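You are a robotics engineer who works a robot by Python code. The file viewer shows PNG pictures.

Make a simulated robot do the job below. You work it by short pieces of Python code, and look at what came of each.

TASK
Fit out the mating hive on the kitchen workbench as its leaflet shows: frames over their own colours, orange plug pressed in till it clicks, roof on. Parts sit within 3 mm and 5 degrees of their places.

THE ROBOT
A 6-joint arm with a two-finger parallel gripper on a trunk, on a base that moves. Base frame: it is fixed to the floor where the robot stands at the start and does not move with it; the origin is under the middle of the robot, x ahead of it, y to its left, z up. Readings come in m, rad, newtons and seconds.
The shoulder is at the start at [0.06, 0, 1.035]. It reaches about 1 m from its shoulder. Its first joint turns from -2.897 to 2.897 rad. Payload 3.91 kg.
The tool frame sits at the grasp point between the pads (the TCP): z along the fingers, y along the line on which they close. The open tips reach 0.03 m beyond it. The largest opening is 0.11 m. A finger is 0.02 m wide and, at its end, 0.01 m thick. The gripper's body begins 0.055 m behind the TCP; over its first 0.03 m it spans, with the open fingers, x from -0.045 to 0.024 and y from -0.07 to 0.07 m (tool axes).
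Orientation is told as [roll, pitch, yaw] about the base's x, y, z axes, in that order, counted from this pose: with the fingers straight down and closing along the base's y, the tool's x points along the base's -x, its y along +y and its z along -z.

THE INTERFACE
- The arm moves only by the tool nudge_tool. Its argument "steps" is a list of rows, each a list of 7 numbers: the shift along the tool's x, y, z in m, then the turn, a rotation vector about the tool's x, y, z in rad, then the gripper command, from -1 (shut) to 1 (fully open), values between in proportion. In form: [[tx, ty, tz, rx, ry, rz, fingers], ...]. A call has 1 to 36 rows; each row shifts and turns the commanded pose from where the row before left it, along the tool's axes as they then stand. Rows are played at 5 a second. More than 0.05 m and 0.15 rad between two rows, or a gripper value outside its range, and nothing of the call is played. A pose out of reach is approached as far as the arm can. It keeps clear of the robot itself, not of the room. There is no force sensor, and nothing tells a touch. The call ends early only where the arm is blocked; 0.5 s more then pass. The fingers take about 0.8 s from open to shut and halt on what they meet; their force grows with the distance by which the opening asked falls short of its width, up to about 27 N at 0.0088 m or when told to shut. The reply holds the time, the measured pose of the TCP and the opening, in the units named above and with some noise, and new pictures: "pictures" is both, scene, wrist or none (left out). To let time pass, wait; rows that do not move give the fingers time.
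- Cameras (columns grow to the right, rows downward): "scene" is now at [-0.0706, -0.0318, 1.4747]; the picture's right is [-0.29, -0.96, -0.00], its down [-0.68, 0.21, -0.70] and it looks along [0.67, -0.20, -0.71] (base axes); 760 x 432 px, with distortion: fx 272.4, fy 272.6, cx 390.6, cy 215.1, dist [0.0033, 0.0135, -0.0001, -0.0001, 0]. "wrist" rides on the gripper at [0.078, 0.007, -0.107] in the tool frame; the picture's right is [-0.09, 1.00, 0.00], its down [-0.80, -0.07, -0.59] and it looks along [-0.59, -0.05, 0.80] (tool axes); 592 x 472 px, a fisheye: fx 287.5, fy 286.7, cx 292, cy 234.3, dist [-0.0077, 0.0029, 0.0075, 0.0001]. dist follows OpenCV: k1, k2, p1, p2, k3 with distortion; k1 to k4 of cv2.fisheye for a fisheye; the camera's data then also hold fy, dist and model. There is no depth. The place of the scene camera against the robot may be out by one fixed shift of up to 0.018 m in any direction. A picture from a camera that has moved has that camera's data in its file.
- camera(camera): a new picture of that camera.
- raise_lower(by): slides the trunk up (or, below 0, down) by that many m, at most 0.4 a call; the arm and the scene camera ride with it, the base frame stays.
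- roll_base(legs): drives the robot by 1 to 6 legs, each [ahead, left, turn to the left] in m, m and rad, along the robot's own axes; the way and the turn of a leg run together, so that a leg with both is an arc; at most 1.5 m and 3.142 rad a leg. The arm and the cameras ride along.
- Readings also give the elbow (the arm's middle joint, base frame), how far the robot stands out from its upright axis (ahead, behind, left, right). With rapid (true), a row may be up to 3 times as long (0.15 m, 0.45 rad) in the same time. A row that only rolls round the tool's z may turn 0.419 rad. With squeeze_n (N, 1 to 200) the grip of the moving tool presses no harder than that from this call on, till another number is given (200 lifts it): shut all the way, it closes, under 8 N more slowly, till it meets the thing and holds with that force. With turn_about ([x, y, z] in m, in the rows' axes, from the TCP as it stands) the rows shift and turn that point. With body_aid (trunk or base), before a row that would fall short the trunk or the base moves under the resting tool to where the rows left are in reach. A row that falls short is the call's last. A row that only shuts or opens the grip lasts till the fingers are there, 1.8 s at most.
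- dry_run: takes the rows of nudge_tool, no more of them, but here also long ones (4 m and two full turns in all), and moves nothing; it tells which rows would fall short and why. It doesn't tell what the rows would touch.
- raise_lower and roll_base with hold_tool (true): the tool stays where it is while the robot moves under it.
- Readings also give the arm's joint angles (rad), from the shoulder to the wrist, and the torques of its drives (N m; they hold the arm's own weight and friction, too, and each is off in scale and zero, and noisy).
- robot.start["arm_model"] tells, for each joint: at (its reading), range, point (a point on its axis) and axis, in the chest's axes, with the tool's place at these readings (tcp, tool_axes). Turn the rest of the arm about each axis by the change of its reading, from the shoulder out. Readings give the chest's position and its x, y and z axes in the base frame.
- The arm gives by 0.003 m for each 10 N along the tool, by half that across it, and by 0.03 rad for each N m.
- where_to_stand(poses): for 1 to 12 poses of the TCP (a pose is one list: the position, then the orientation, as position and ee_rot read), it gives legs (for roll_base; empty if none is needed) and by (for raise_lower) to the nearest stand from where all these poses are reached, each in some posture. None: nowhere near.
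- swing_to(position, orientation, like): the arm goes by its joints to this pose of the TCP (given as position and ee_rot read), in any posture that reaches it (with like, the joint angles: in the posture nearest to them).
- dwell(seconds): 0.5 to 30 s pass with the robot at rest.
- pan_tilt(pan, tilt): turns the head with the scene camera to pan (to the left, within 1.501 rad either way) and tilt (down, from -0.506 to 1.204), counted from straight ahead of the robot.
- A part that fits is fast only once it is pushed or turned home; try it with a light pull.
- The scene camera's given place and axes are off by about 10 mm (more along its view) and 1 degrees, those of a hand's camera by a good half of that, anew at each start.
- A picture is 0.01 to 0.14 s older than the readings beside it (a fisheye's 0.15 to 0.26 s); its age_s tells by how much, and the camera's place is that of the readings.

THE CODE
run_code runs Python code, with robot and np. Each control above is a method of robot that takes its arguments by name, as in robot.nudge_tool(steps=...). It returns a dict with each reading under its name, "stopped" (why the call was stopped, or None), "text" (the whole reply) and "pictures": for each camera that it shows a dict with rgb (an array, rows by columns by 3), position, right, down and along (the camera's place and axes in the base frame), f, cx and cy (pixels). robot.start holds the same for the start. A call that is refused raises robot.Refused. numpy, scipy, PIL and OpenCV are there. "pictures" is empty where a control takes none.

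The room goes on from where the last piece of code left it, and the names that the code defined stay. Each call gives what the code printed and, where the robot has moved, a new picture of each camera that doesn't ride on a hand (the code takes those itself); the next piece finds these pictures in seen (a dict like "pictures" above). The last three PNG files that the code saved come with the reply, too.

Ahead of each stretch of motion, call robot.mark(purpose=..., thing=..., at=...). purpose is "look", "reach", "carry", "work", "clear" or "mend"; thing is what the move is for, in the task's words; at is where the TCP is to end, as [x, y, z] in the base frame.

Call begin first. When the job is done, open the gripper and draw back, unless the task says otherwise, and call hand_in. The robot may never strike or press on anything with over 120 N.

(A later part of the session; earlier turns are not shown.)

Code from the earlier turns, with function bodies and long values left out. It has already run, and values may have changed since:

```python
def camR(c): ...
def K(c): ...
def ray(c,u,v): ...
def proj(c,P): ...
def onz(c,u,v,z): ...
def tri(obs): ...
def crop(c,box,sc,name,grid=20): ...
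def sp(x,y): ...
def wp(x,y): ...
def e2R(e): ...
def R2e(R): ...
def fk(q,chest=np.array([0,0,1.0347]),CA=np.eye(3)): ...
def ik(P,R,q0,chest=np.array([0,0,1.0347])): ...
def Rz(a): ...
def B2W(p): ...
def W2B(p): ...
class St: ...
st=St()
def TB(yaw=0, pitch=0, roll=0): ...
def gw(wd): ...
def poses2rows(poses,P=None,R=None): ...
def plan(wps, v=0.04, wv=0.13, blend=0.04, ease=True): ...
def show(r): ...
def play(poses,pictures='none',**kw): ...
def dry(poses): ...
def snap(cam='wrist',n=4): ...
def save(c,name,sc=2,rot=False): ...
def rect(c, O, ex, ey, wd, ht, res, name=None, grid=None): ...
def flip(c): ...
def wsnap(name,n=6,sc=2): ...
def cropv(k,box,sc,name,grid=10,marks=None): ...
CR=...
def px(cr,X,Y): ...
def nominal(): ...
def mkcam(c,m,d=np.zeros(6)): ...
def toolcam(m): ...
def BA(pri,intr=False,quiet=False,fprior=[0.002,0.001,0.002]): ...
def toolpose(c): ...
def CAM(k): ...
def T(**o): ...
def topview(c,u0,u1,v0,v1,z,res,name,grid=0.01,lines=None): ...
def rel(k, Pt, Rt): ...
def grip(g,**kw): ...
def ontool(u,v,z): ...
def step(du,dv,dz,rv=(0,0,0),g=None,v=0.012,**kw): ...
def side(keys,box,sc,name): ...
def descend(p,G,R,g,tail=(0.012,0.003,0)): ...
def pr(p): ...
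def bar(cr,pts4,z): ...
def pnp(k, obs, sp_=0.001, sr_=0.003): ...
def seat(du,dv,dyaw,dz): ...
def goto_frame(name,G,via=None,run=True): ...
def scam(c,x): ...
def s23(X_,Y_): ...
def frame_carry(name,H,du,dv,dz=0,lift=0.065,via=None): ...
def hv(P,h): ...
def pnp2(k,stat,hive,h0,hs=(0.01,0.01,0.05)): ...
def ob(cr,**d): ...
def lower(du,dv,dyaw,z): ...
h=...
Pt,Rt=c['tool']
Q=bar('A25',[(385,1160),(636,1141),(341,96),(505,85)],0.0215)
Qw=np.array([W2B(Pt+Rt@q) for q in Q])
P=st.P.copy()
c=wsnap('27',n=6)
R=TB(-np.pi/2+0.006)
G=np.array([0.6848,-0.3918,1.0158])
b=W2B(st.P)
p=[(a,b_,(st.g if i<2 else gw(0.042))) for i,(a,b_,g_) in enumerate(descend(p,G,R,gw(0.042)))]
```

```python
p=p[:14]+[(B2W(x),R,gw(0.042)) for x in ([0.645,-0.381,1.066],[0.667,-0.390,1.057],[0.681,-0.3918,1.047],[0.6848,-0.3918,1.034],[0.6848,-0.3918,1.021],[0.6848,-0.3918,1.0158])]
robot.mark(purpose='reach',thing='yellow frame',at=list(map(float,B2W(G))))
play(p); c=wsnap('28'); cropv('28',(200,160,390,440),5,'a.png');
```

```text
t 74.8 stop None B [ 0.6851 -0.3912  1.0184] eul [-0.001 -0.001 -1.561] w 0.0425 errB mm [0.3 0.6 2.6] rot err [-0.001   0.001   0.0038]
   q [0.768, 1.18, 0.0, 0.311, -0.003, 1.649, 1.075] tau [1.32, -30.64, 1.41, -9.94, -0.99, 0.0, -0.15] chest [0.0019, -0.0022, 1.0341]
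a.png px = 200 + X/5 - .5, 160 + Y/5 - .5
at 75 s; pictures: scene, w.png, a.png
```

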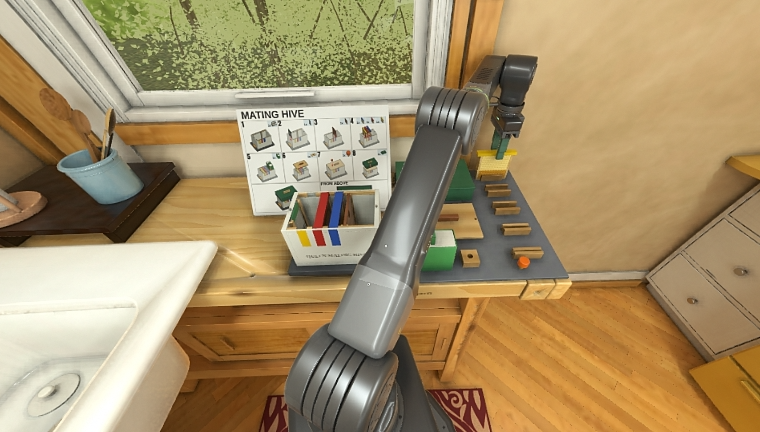

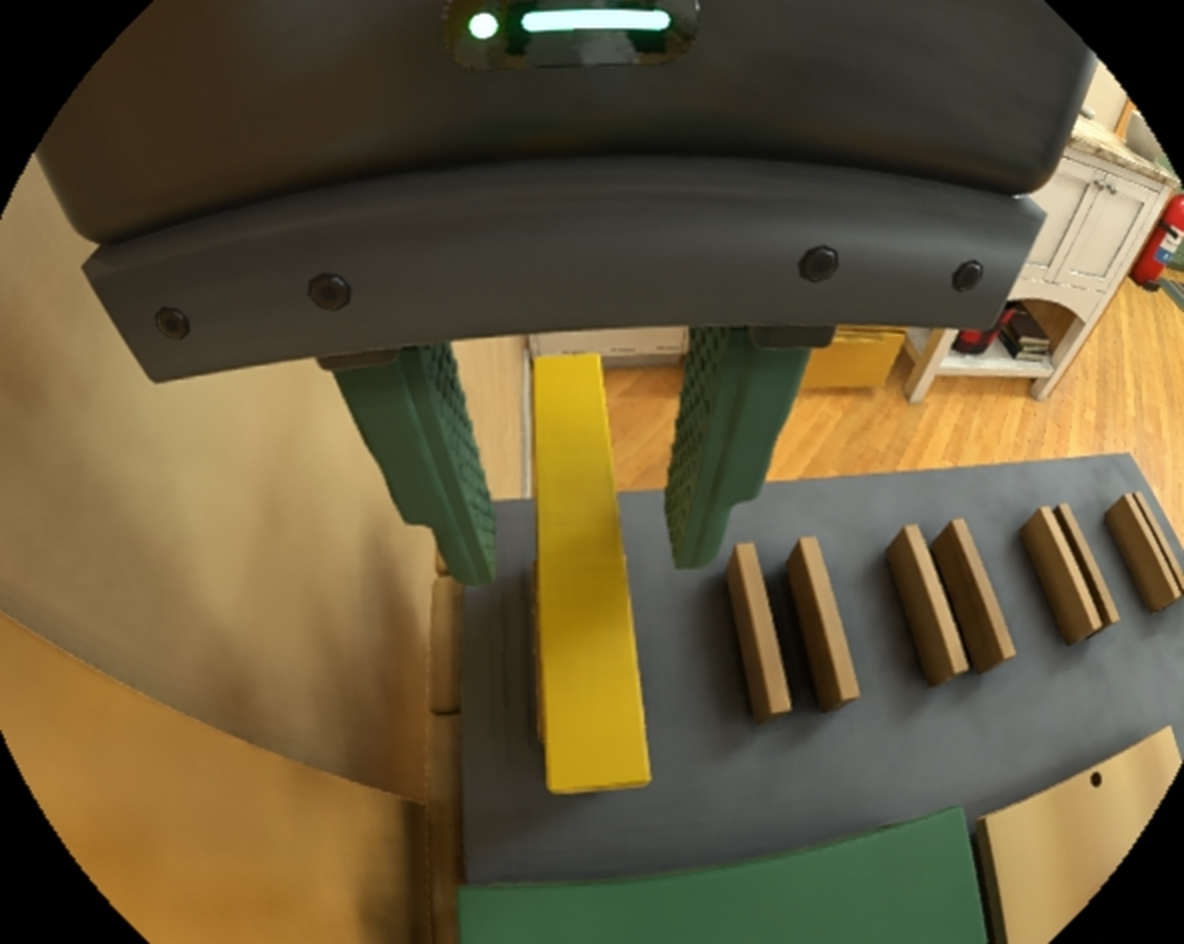

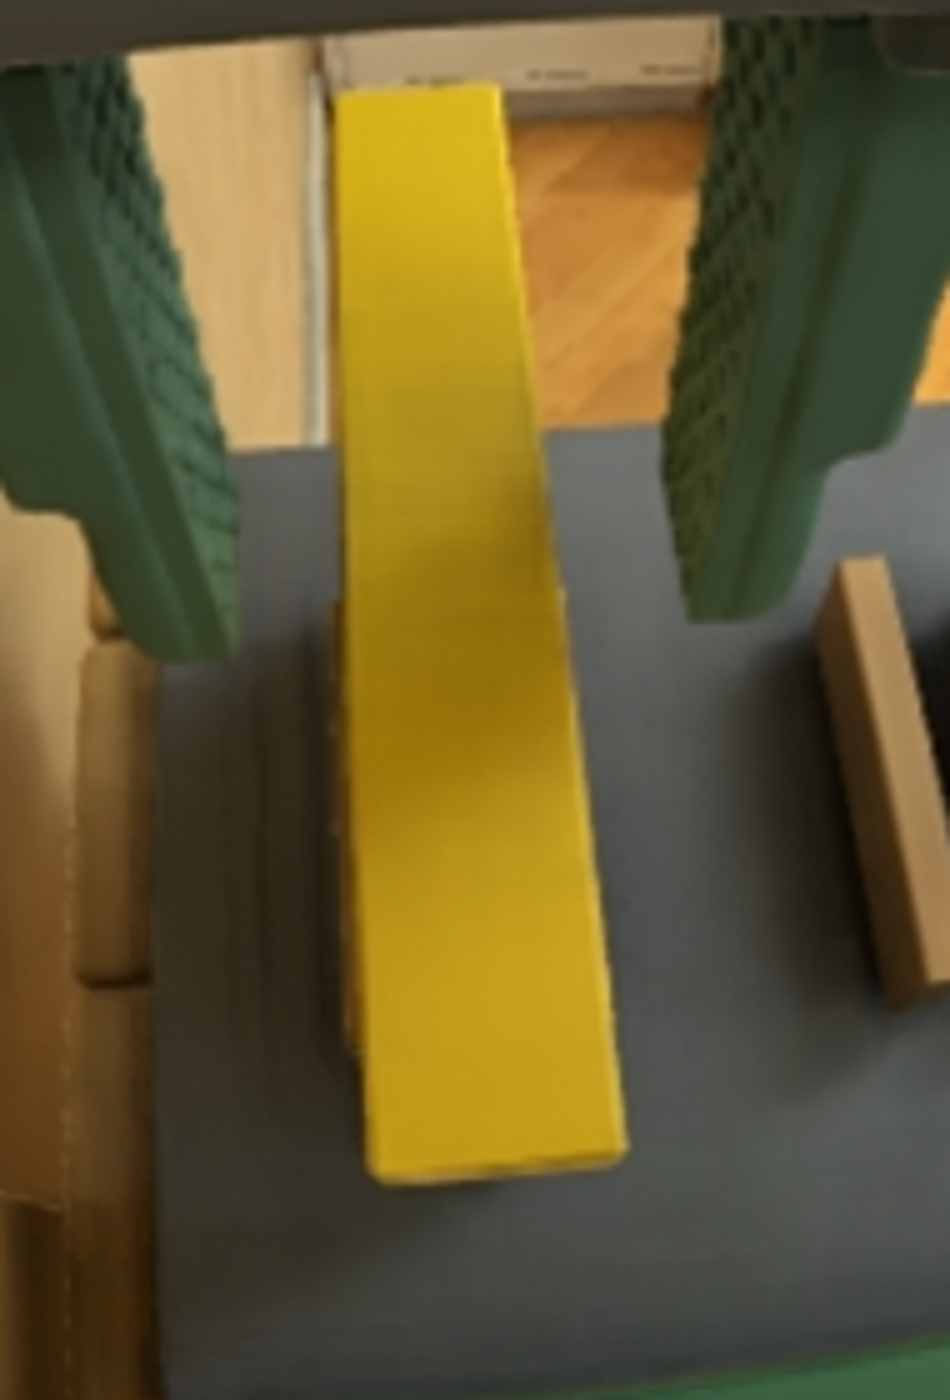

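```python
CR['A28']=('28',200,160,5)
for z in (0.020,0.0215): Q=bar('A28',[(368,1170),(629,1150),(334,92),(499,83)],z)
b=W2B(st.P)+[0.001,0.0006,0]; Rr=st.R; R=TB(0.012); H=[0.4110,0.1374]
sv=(st.P.copy(),st.g); st.P=B2W(b); st.g=-1
first=[(B2W(b+[0,0,dz]),Rr,-1) for dz in (0.008,0.021)]+[(B2W(b+[-0.003,0,0.034]),Rr,-1)]
st.P=first[-1][0]
p=first+plan([(B2W([0.615,-0.385,1.115]),Rr,-1),(B2W([0.545,-0.29,1.178]),TB(-1.25),-1),(B2W([H[0]+0.003,H[1]-0.02,1.19]),R,-1),(B2W([H[0],H[1],1.165]),R,-1)],blend=0.03)
st.P,st.g=sv
pr(p); dry(p)
```

```text
[[ 0.0603  0.0112  0.02  ]
 [ 0.0604 -0.0089  0.02  ]
 [-0.0594  0.0102  0.02  ]
 [-0.059  -0.0097  0.02  ]]
centre [0.0006 0.0007 0.02  ] len [0.1195 0.0009 0.    ] wid [-0.0003  0.02    0.    ]
[[ 0.0601  0.0114  0.0215]
 [ 0.0603 -0.0091  0.0215]
 [-0.0611  0.0103  0.0215]
 [-0.0607 -0.0098  0.0215]]
centre [-0.0003  0.0007  0.0215] len [0.1211 0.0009 0.    ] wid [-0.0003  0.0203 -0.    ]
[[ 0.6858 -0.3912  1.0238 -1.5648  0.    ]
 [ 0.6858 -0.3912  1.0368 -1.5648  0.    ]
 [ 0.6828 -0.3912  1.0498 -1.5648  0.    ]
 [ 0.6687 -0.3899  1.0633 -1.5648  0.    ]
 [ 0.6406 -0.3873  1.0904 -1.5648  0.    ]
 [ 0.6143 -0.3787  1.1154 -1.5566  0.    ]
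 [ 0.5927 -0.3547  1.1351 -1.4645  0.    ]
 [ 0.5722 -0.327   1.1535 -1.3725  0.    ]
 [ 0.5523 -0.2986  1.1708 -1.2805  0.    ]
 [ 0.537  -0.2651  1.1787 -1.1729  0.    ]
 [ 0.525  -0.2279  1.1798 -1.0576  0.    ]
 [ 0.5131 -0.1907  1.1809 -0.9423  0.    ]
 [ 0.5011 -0.1535  1.182  -0.827   0.    ]
 [ 0.4891 -0.1162  1.1831 -0.7117  0.    ]
 [ 0.4772 -0.079   1.1842 -0.5964  0.    ]
 [ 0.4652 -0.0418  1.1853 -0.4812  0.    ]
 [ 0.4532 -0.0046  1.1864 -0.3659  0.    ]
 [ 0.4413  0.0326  1.1875 -0.2506  0.    ]
 [ 0.4293  0.0698  1.1886 -0.1353  0.    ]
 [ 0.4174  0.1069  1.1894 -0.02    0.    ]
 [ 0.4123  0.1289  1.1756  0.012   0.    ]
 [ 0.411   0.1374  1.165   0.012   0.    ]]
22 rows; max 0.039108151203291 0.11528409291835978
every row is in reach
0 [ 0.6858 -0.3912  1.0238] [0.77 1.19 0.   0.27 0.   1.68 1.08] 0.0
4 [ 0.6406 -0.3873  1.0904] [0.8  1.02 0.   0.43 0.   1.69 1.05] 0.0
8 [ 0.5523 -0.2986  1.1708] [0.74 0.65 0.   0.88 0.   1.62 0.82] 0.0
12 [ 0.5011 -0.1535  1.182 ] [0.51 0.37 0.   1.24 0.   1.53 0.6 ] 0.0
16 [ 0.4532 -0.0046  1.1864] [0.17 0.19 0.   1.45 0.   1.5  0.48] 0.0
20 [0.4123 0.1289 1.1756] [-0.21  0.14  0.    1.53  0.    1.47  0.47] 0.0
21 [0.411  0.1374 1.165 ] [-0.23  0.15  0.    1.55  0.    1.44  0.5 ] 0.0
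at 75 s; pictures: scene
```

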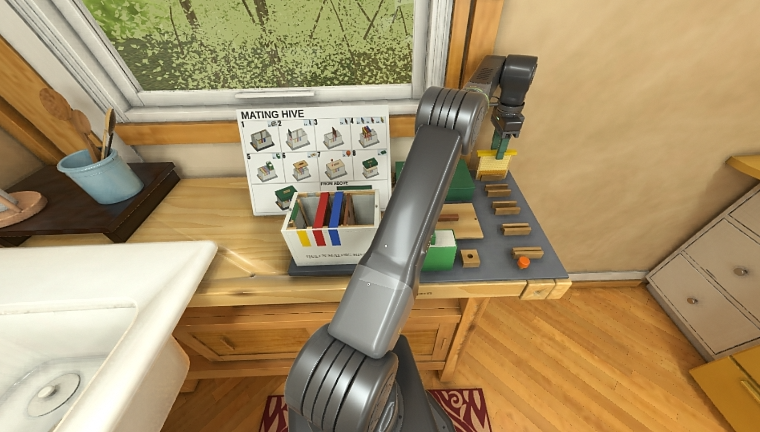

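```python
play([(B2W(b),Rr,gw(0.032)),(B2W(b),Rr,-1.0)])
assert 0.015<st.last['gripper_width']<0.022
robot.mark(purpose='carry',thing='yellow frame',at=list(map(float,B2W([H[0],H[1],1.054]))))
play(p); c=wsnap('29',n=8); cropv('29',(190,230,480,430),5,'a.png');
```

```text
t 75.9 stop None B [ 0.6859 -0.3882  1.0174] eul [ 0.002 -0.001 -1.562] w 0.0198 errB mm [0.1 3.  1.6] rot err [-0.001  -0.002   0.0028]
   q [0.764, 1.18, 0.0, 0.312, -0.002, 1.646, 1.077] tau [0.04, -30.12, 1.32, -9.66, -0.84, 0.0, -0.06] chest [0.0019, -0.0023, 1.0341]
t 81.4 stop None B [0.41   0.1425 1.166 ] eul [-0.002 -0.004  0.01 ] w 0.0198 errB mm [-1.   5.1  1. ] rot err [-0.002 -0.004 -0.002]
   q [-0.239, 0.157, 0.0, 1.545, -0.003, 1.438, 0.51] tau [0.92, -10.11, 1.25, -9.99, -1.19, 0.01, -0.09] chest [0.0002, -0.0008, 1.0347]
a.png px = 190 + X/5 - .5, 230 + Y/5 - .5
at 81 s; pictures: scene, w.png, a.png
```

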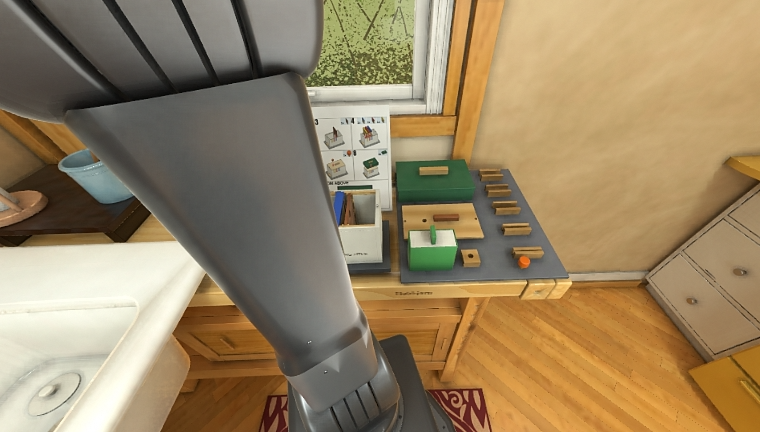

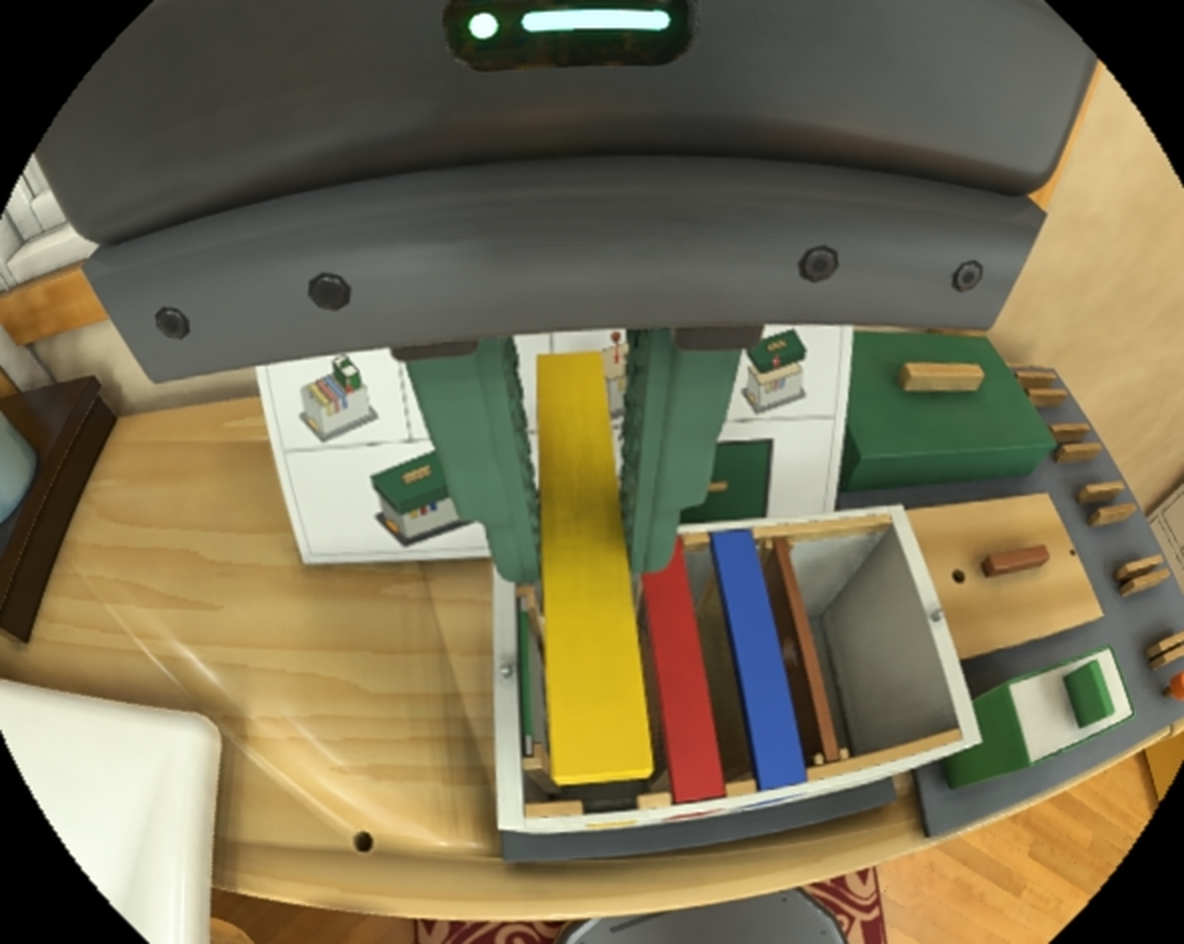

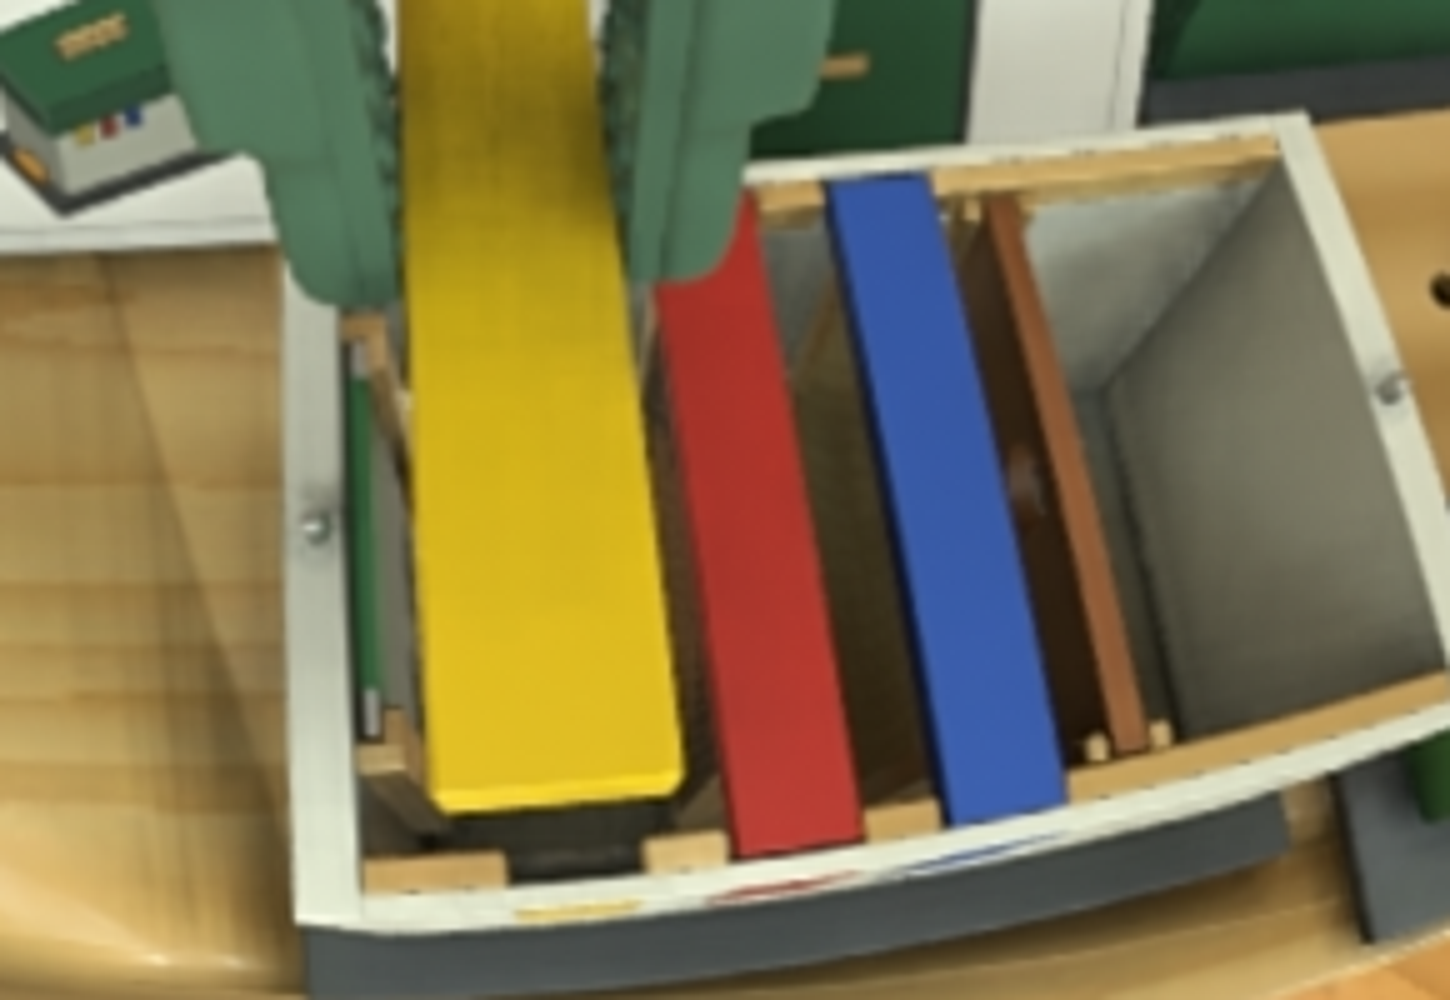

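```python
CR['A29']=('29',190,230,5); CR['F29']=('29',0,0,2)
c,h=pnp2('29',ob('F29',bMh=(959,576.5),bRh=(1072,552),bBR=(1047,493.5),bFR=(1102,614),rFR=(1057,441),fBR=(1110,648),fFR=(1132,714),fBL=(1010,686),fFL=(1031,763)),
  ob('A29',hFL=(296,916),hBR=(1306,113),hiFL=(362,895),hiBR=(1273,133),pinL=(316,527),pinR=(1389,388),ribL=(1097,745),ribR=(1160,733))+ob('F29',hFR=(981,742)),h,hs=(0.002,0.002,0.01))
Pt,Rt=c['tool']
Q=bar('F29',[(552,777),(653,769),(537,355),(602,351.5)],0.0205)
Qw=np.array([W2B(Pt+Rt@q) for q in Q]); print(Qw)
a_=W2B(onz(c,*px('A29',505,883)[1:],1.0338)); b_=W2B(onz(c,*px('A29',648,873)[1:],1.0338)); print(a_,b_)
tgt=np.array([0.4019+h[0]-0.0002,(a_[1]+b_[1])/2+0.0004]); e=tgt-Qw.mean(0)[:2]; print('err',e)
assert np.abs(e).max()<0.006
lower(e[0]-0.0013,e[1]+0.0013,0.002,1.0675)
c=wsnap('30',n=8); cropv('30',(200,160,400,420),5,'a.png'); cropv('30',(255,360,345,420),14,'c.png');
```

```text
pnp 29 tool [0.4111 0.1429 1.1676] [-0.001  -0.0018  0.0067] hive [ 0.0095 -0.029  -0.    ] res [-0.2 -0.   0.3 -0.2  0.2 -0.6  0.6  0.9 -0.8  1.5 -0.5  0.2 -0.1  0.1 -0.1 -0.2  0.3 -0.4  0.2  0.7  0.1 -0.1  0.1 -0.3  0.3 -0.  -0.4 -0.2  0.2 -0.  -0.5
  0.3 -0.2 -0.1  0.2 -0.2]
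[[ 0.058   0.0102  0.0205]
 [ 0.0582 -0.0095  0.0205]
 [-0.0606  0.0092  0.0205]
 [-0.0603 -0.0105  0.0205]]
centre [-0.0012 -0.0001  0.0205] len [0.1186 0.001  0.    ] wid [-0.0002  0.0197  0.    ]
[[0.3531 0.1526 1.147 ]
 [0.3531 0.1329 1.147 ]
 [0.4717 0.1525 1.1472]
 [0.4716 0.1327 1.1472]]
[0.3509 0.1498 1.0338] [0.3505 0.1282 1.0338]
err [-0.0012 -0.0033]
t 82.9 stop None B [0.4069 0.1368 1.0688] eul [-0.003 -0.001  0.017] w 0.0198 errB mm [-1.6  1.4  1.3] rot err [-0.003 -0.001  0.003]
   q [-0.23, 0.241, 0.0, 1.745, -0.003, 1.154, 0.494] tau [0.68, -11.04, 1.26, -9.01, -1.09, 0.13, -0.08] chest [0.0002, -0.0007, 1.0347]
a.png px = 200 + X/5 - .5, 160 + Y/5 - .5
c.png px = 255 + X/14 - .5, 360 + Y/14 - .5
at 83 s; pictures: scene, w.png, a.png, c.png
```

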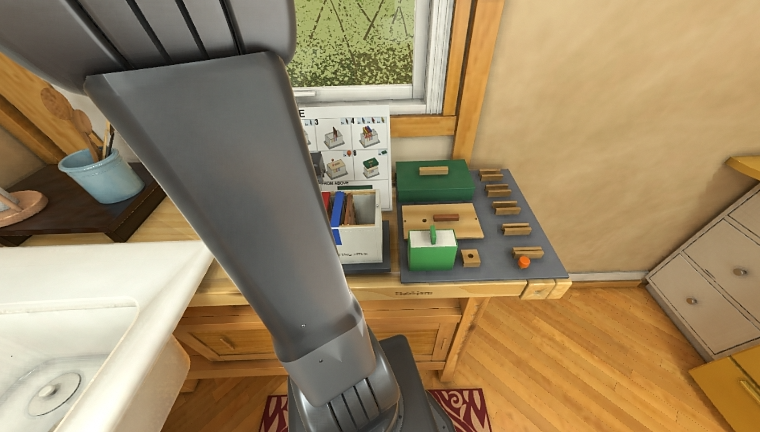

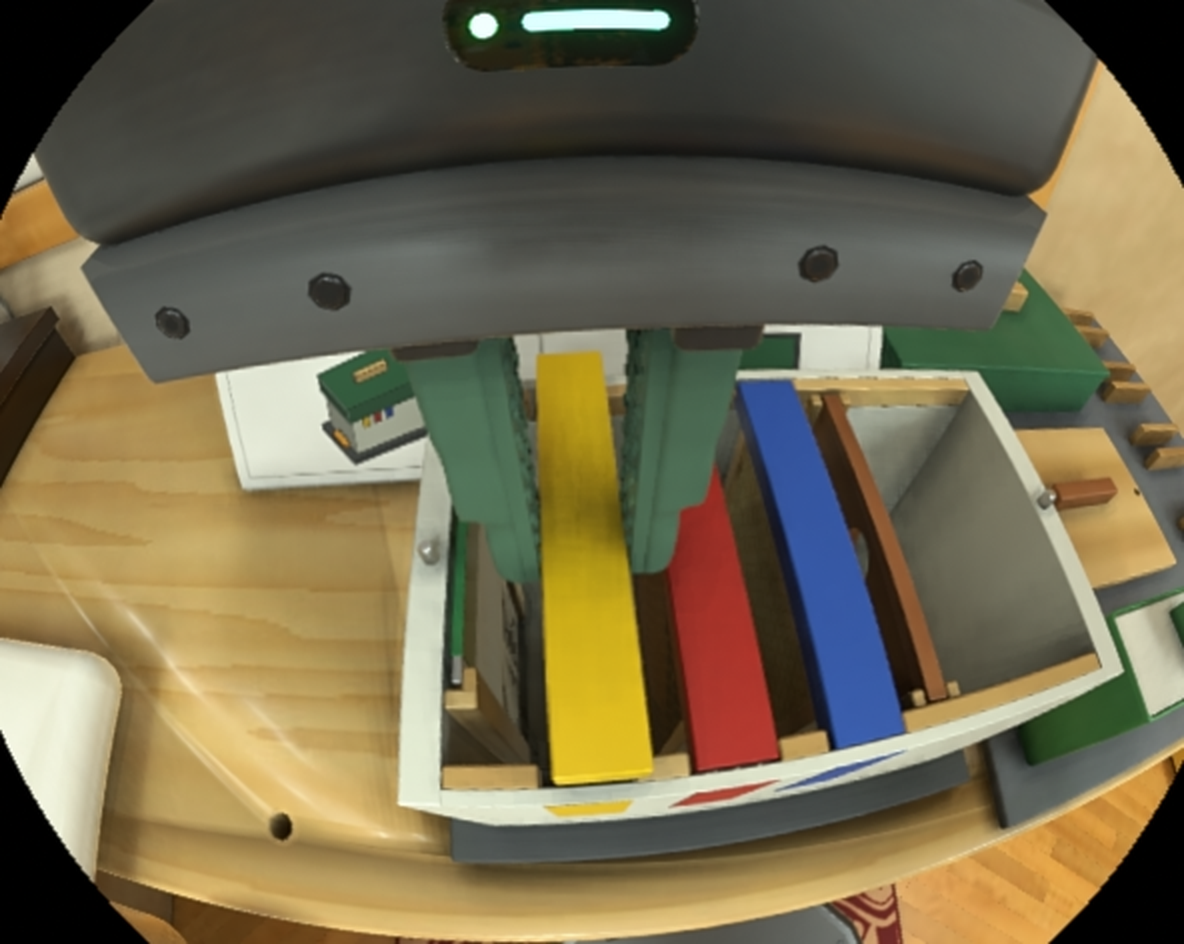

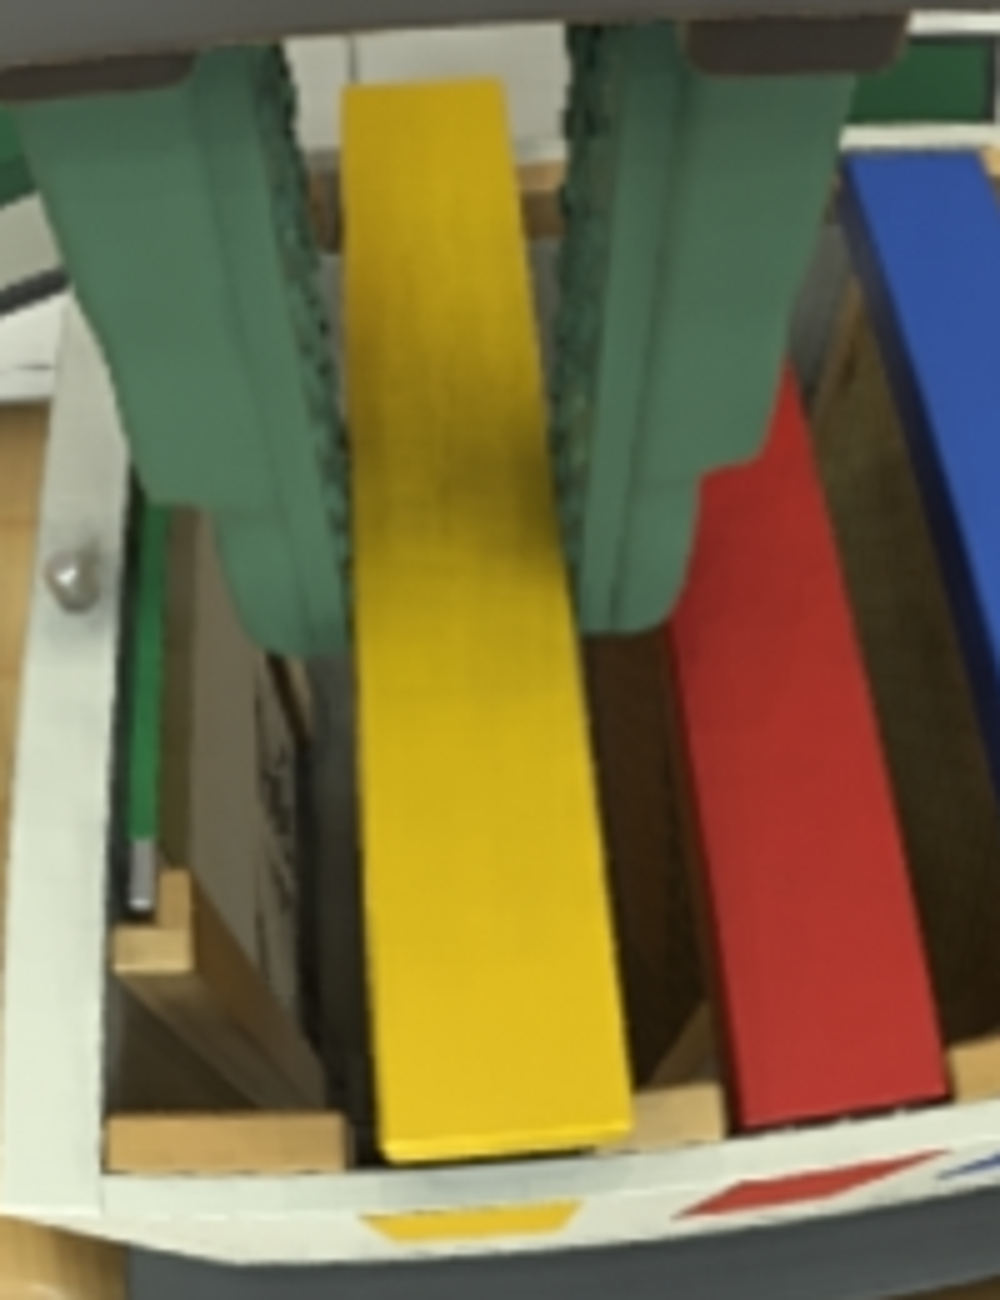

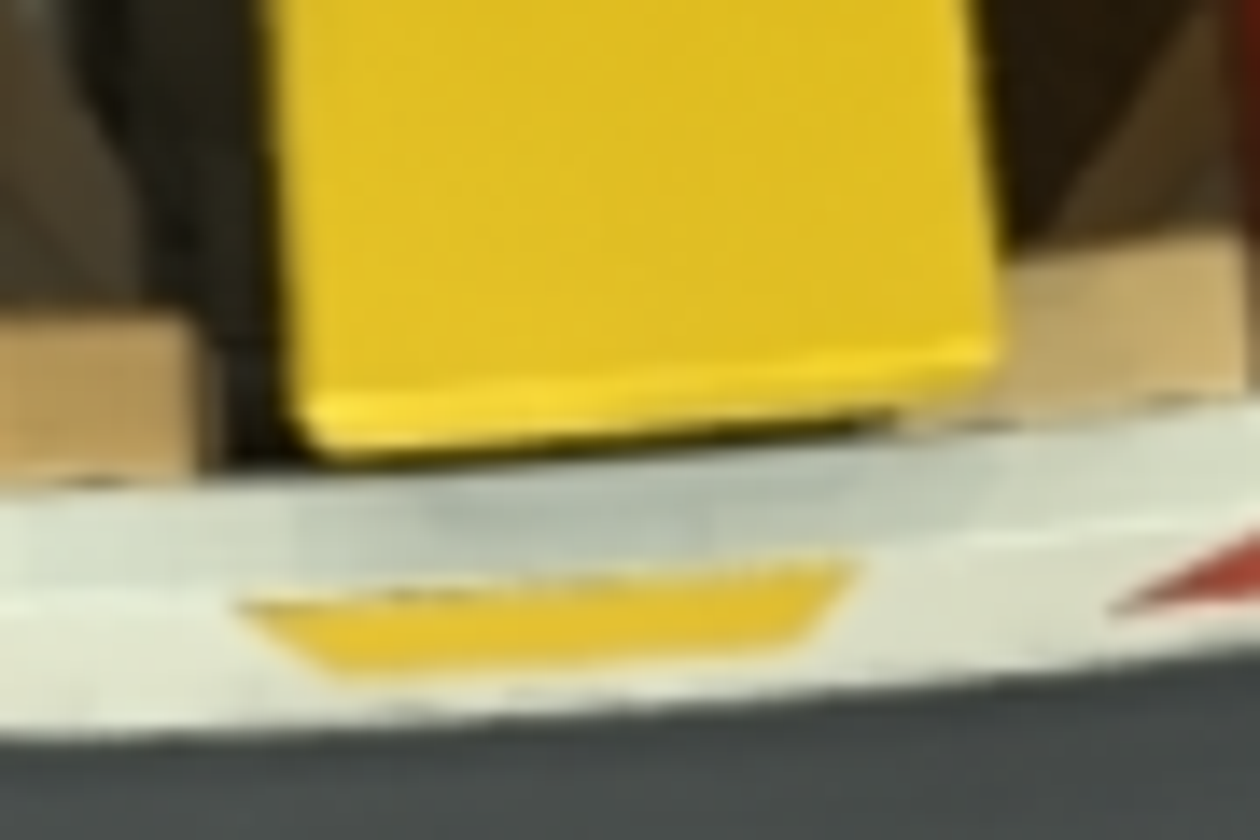

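```python
CR['A30']=('30',200,160,5); CR['F30']=('30',0,0,2); CR['C30']=('30',255,360,14)
c,h=pnp2('30',ob('F30',bRh=(1137,492),bBR=(1102,428.5),bFR=(1177,563),rFR=(1108,372),fBL=(1114,616),fFL=(1150,717)),
  ob('F30',hFL=(398,803),hFR=(1122,672),hBR=(978,372),hiFL=(442,789),hiFR=(1102,667),hiBR=(964,379),ribL=(918,697),ribR=(953,688)),h,hs=(0.0007,0.0007,0.003))
Pt,Rt=c['tool']
Q=bar('A30',[(381,1146),(635,1127),(343,87),(503,77)],0.021)
Qw=np.array([W2B(Pt+Rt@q) for q in Q]); print(Qw)
for n,cr,xy in [('nL','C30',(197,482)),('nR','C30',(895,433)),('mL','C30',(230,602)),('mR','C30',(868,560)),('farwall','A30',(540,162))]: print(n,W2B(onz(c,*px(cr,*xy)[1:],1.0338)))
topview(c,0.335,0.485,0.02,0.19,1.0338,0.00015,'a.png',lines=[[Qw[i] for i in (0,1,3,2,0)]]); print(W2B(st.P))
```

```text
pnp 30 tool [0.4083 0.1363 1.0703] [-0.0024 -0.0027  0.017 ] hive [ 0.0088 -0.0289  0.0011] res [-0.3 -0.3  0.2 -0.5 -0.5  0.1  0.1  0.7  0.4  0.9 -0.1 -0.5  0.1  0.3  0.9 -0.2  0.1  0.1 -0.2 -0.2 -0.5  0.   0.5 -0.  -0.3 -0.1 -0.  -0.1]
[[ 0.0583  0.0102  0.021 ]
 [ 0.0585 -0.0097  0.021 ]
 [-0.0613  0.0092  0.021 ]
 [-0.0612 -0.0104  0.021 ]]
centre [-0.0014 -0.0002  0.021 ] len [0.1196 0.0008 0.    ] wid [-0.0002  0.0197  0.    ]
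[[0.3499 0.1454 1.0492]
 [0.35   0.1256 1.0492]
 [0.4695 0.1465 1.0495]
 [0.4698 0.1269 1.0495]]
nL [0.3494 0.1497 1.0338]
nR [0.3496 0.1277 1.0338]
mL [0.3453 0.1489 1.0338]
mR [0.3454 0.129  1.0338]
farwall [0.4705 0.1219 1.0338]
a.png v = 0.1900 - X*0.00015 ; u = 0.4850 - Y*0.00015
[0.4085 0.1354 1.0675]
at 83 s; pictures: a.png
```

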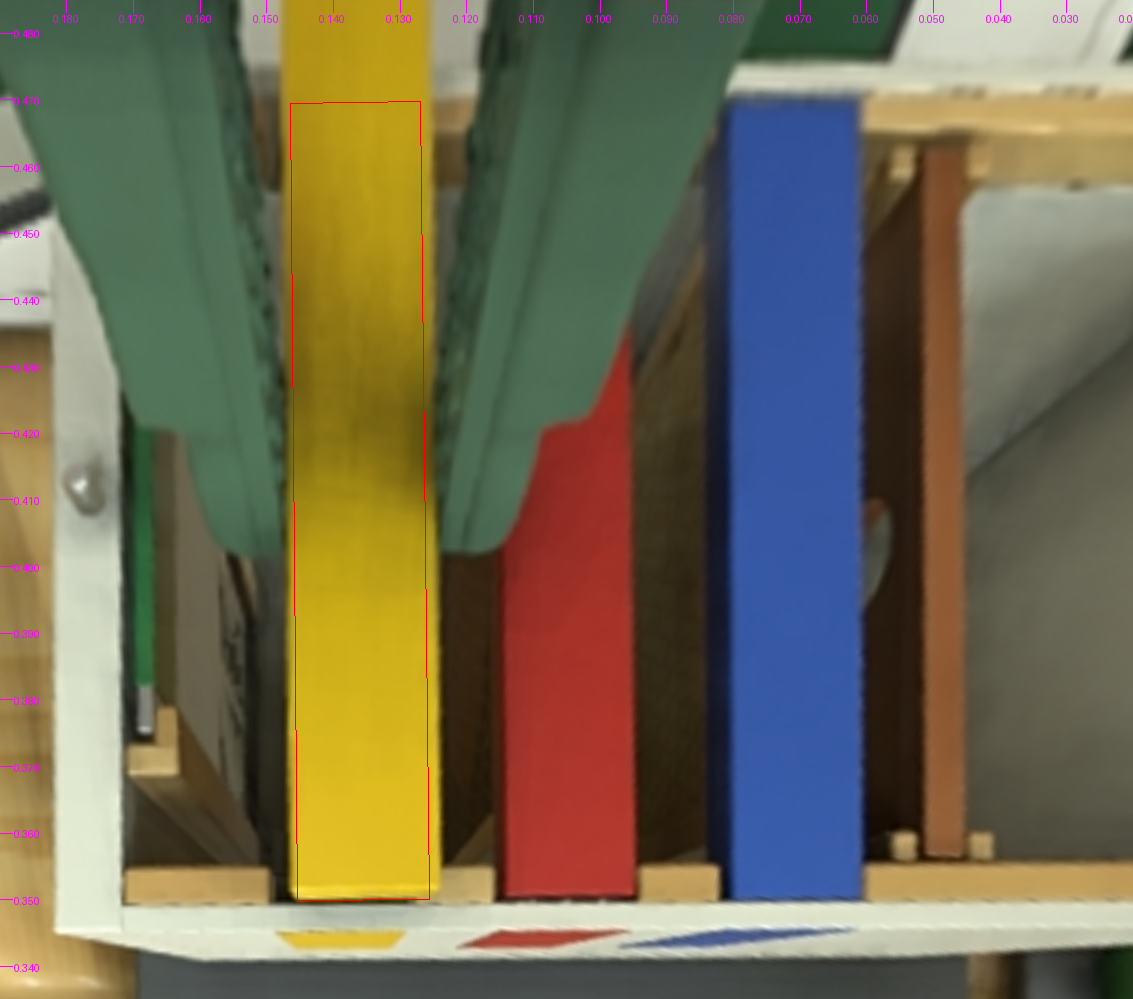

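```python
step(0.0003,0.0027,-0.0025,(0,0,-0.004))
c=wsnap('31',n=8); side(['30','31'],(255,160,345,420),6,'a.png'); cropv('31',(255,360,345,420),14,'c.png');
```

```text
t 83.4 stop None B [0.4086 0.1381 1.0665] eul [-0.004 -0.002  0.008] w 0.0198 errB mm [-0.2  0.   1.5] rot err [-0.004 -0.002 -0.002]
   q [-0.236, 0.246, 0.0, 1.745, -0.005, 1.15, 0.508] tau [0.76, -11.38, 1.31, -8.79, -1.01, -0.01, -0.12] chest [0.0003, -0.0007, 1.0347]
None px = 255 + X/6 - .5, 160 + Y/6 - .5
None px = 255 + X/6 - .5, 160 + Y/6 - .5
c.png px = 255 + X/14 - .5, 360 + Y/14 - .5
at 83 s; pictures: scene, w.png, a.png, c.png
```

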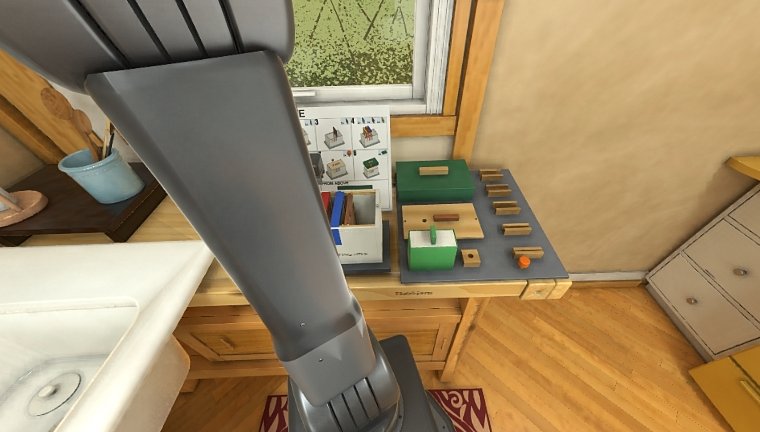

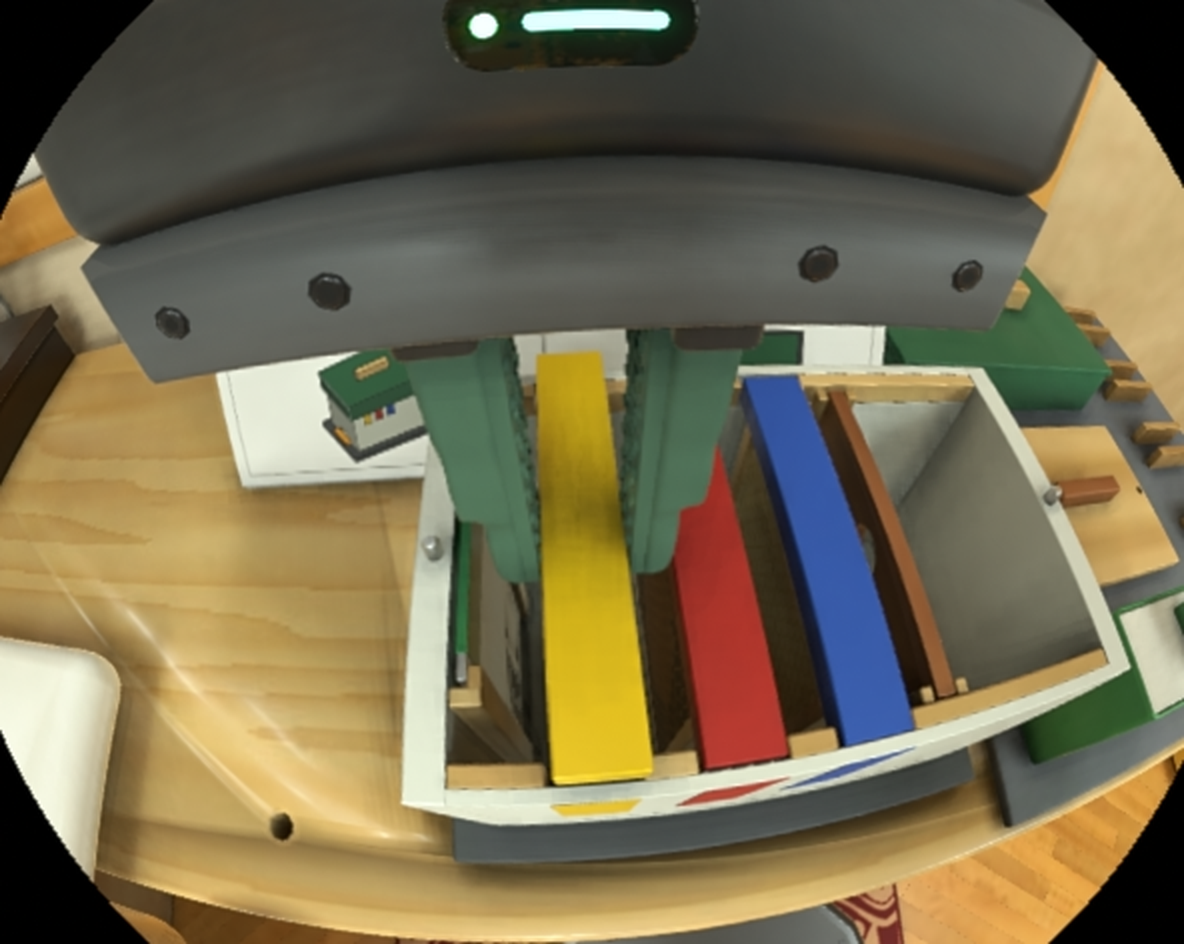

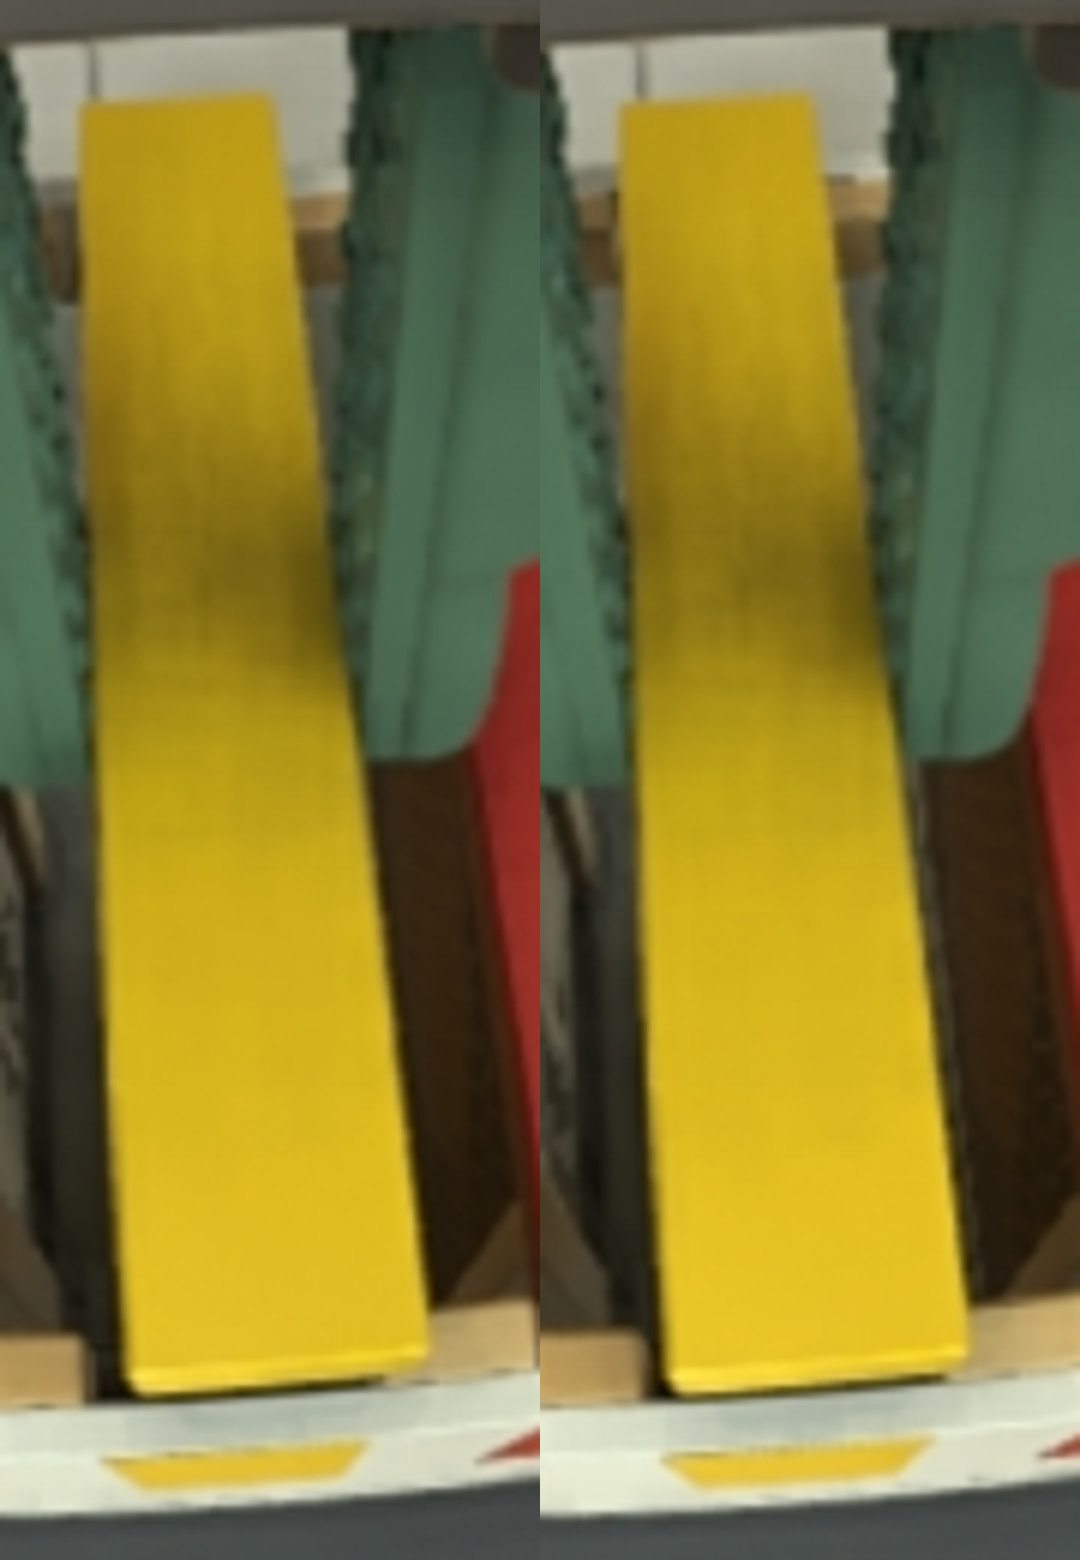

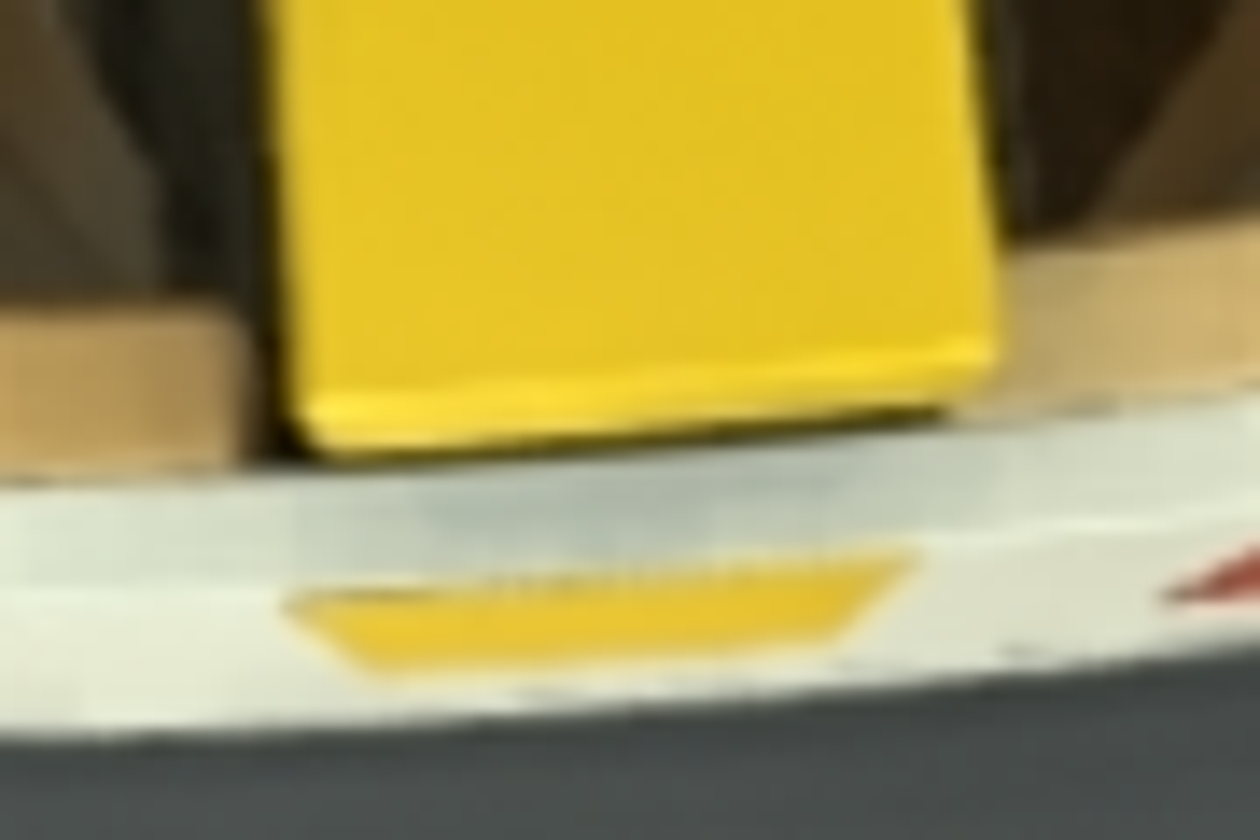

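```python
CR['F31']=('31',0,0,2); CR['C31']=('31',255,360,14)
c,h=pnp2('31',ob('F31',bRh=(1139.5,490),bBR=(1105,426.5),bFR=(1179,561),rFR=(1110,370),fBL=(1118,613),fFL=(1154,714)),
  ob('F31',hFL=(401,803),hFR=(1131,668),hBR=(985,368),hiFL=(446,788),hiFR=(1110,663),hiBR=(971,375),ribL=(927,694),ribR=(962,685)),h,hs=(0.0004,0.0004,0.002))
Pt,Rt=c['tool']; Qw=np.array([W2B(Pt+Rt@q) for q in Q]); print(Qw)
for n,cr,xy in [('nL','C31',(240,475)),('nR','C31',(950,424))]: print(n,W2B(onz(c,*px(cr,*xy)[1:],1.0338)))
topview(c,0.335,0.485,0.02,0.19,1.0338,0.00015,'a.png',lines=[[Qw[i] for i in (0,1,3,2,0)]]);
```

```text
pnp 31 tool [0.4083 0.1378 1.0676] [-0.0038  0.0001  0.0173] hive [ 0.0085 -0.0291  0.0004] res [-0.4 -0.4 -0.2 -0.6 -0.3  0.1  0.2  0.6  0.8  0.8  0.4 -0.4  0.2  0.1  0.3  0.2 -0.4  0.1 -0.1 -0.  -0.5  0.4  0.  -0.2 -0.  -0.3  0.2 -0.3]
[[0.3499 0.1469 1.0466]
 [0.3499 0.127  1.0467]
 [0.4694 0.148  1.0466]
 [0.4697 0.1284 1.0467]]
nL [0.3492 0.1496 1.0338]
nR [0.3493 0.1276 1.0338]
a.png v = 0.1900 - X*0.00015 ; u = 0.4850 - Y*0.00015
at 83 s; pictures: a.png
```

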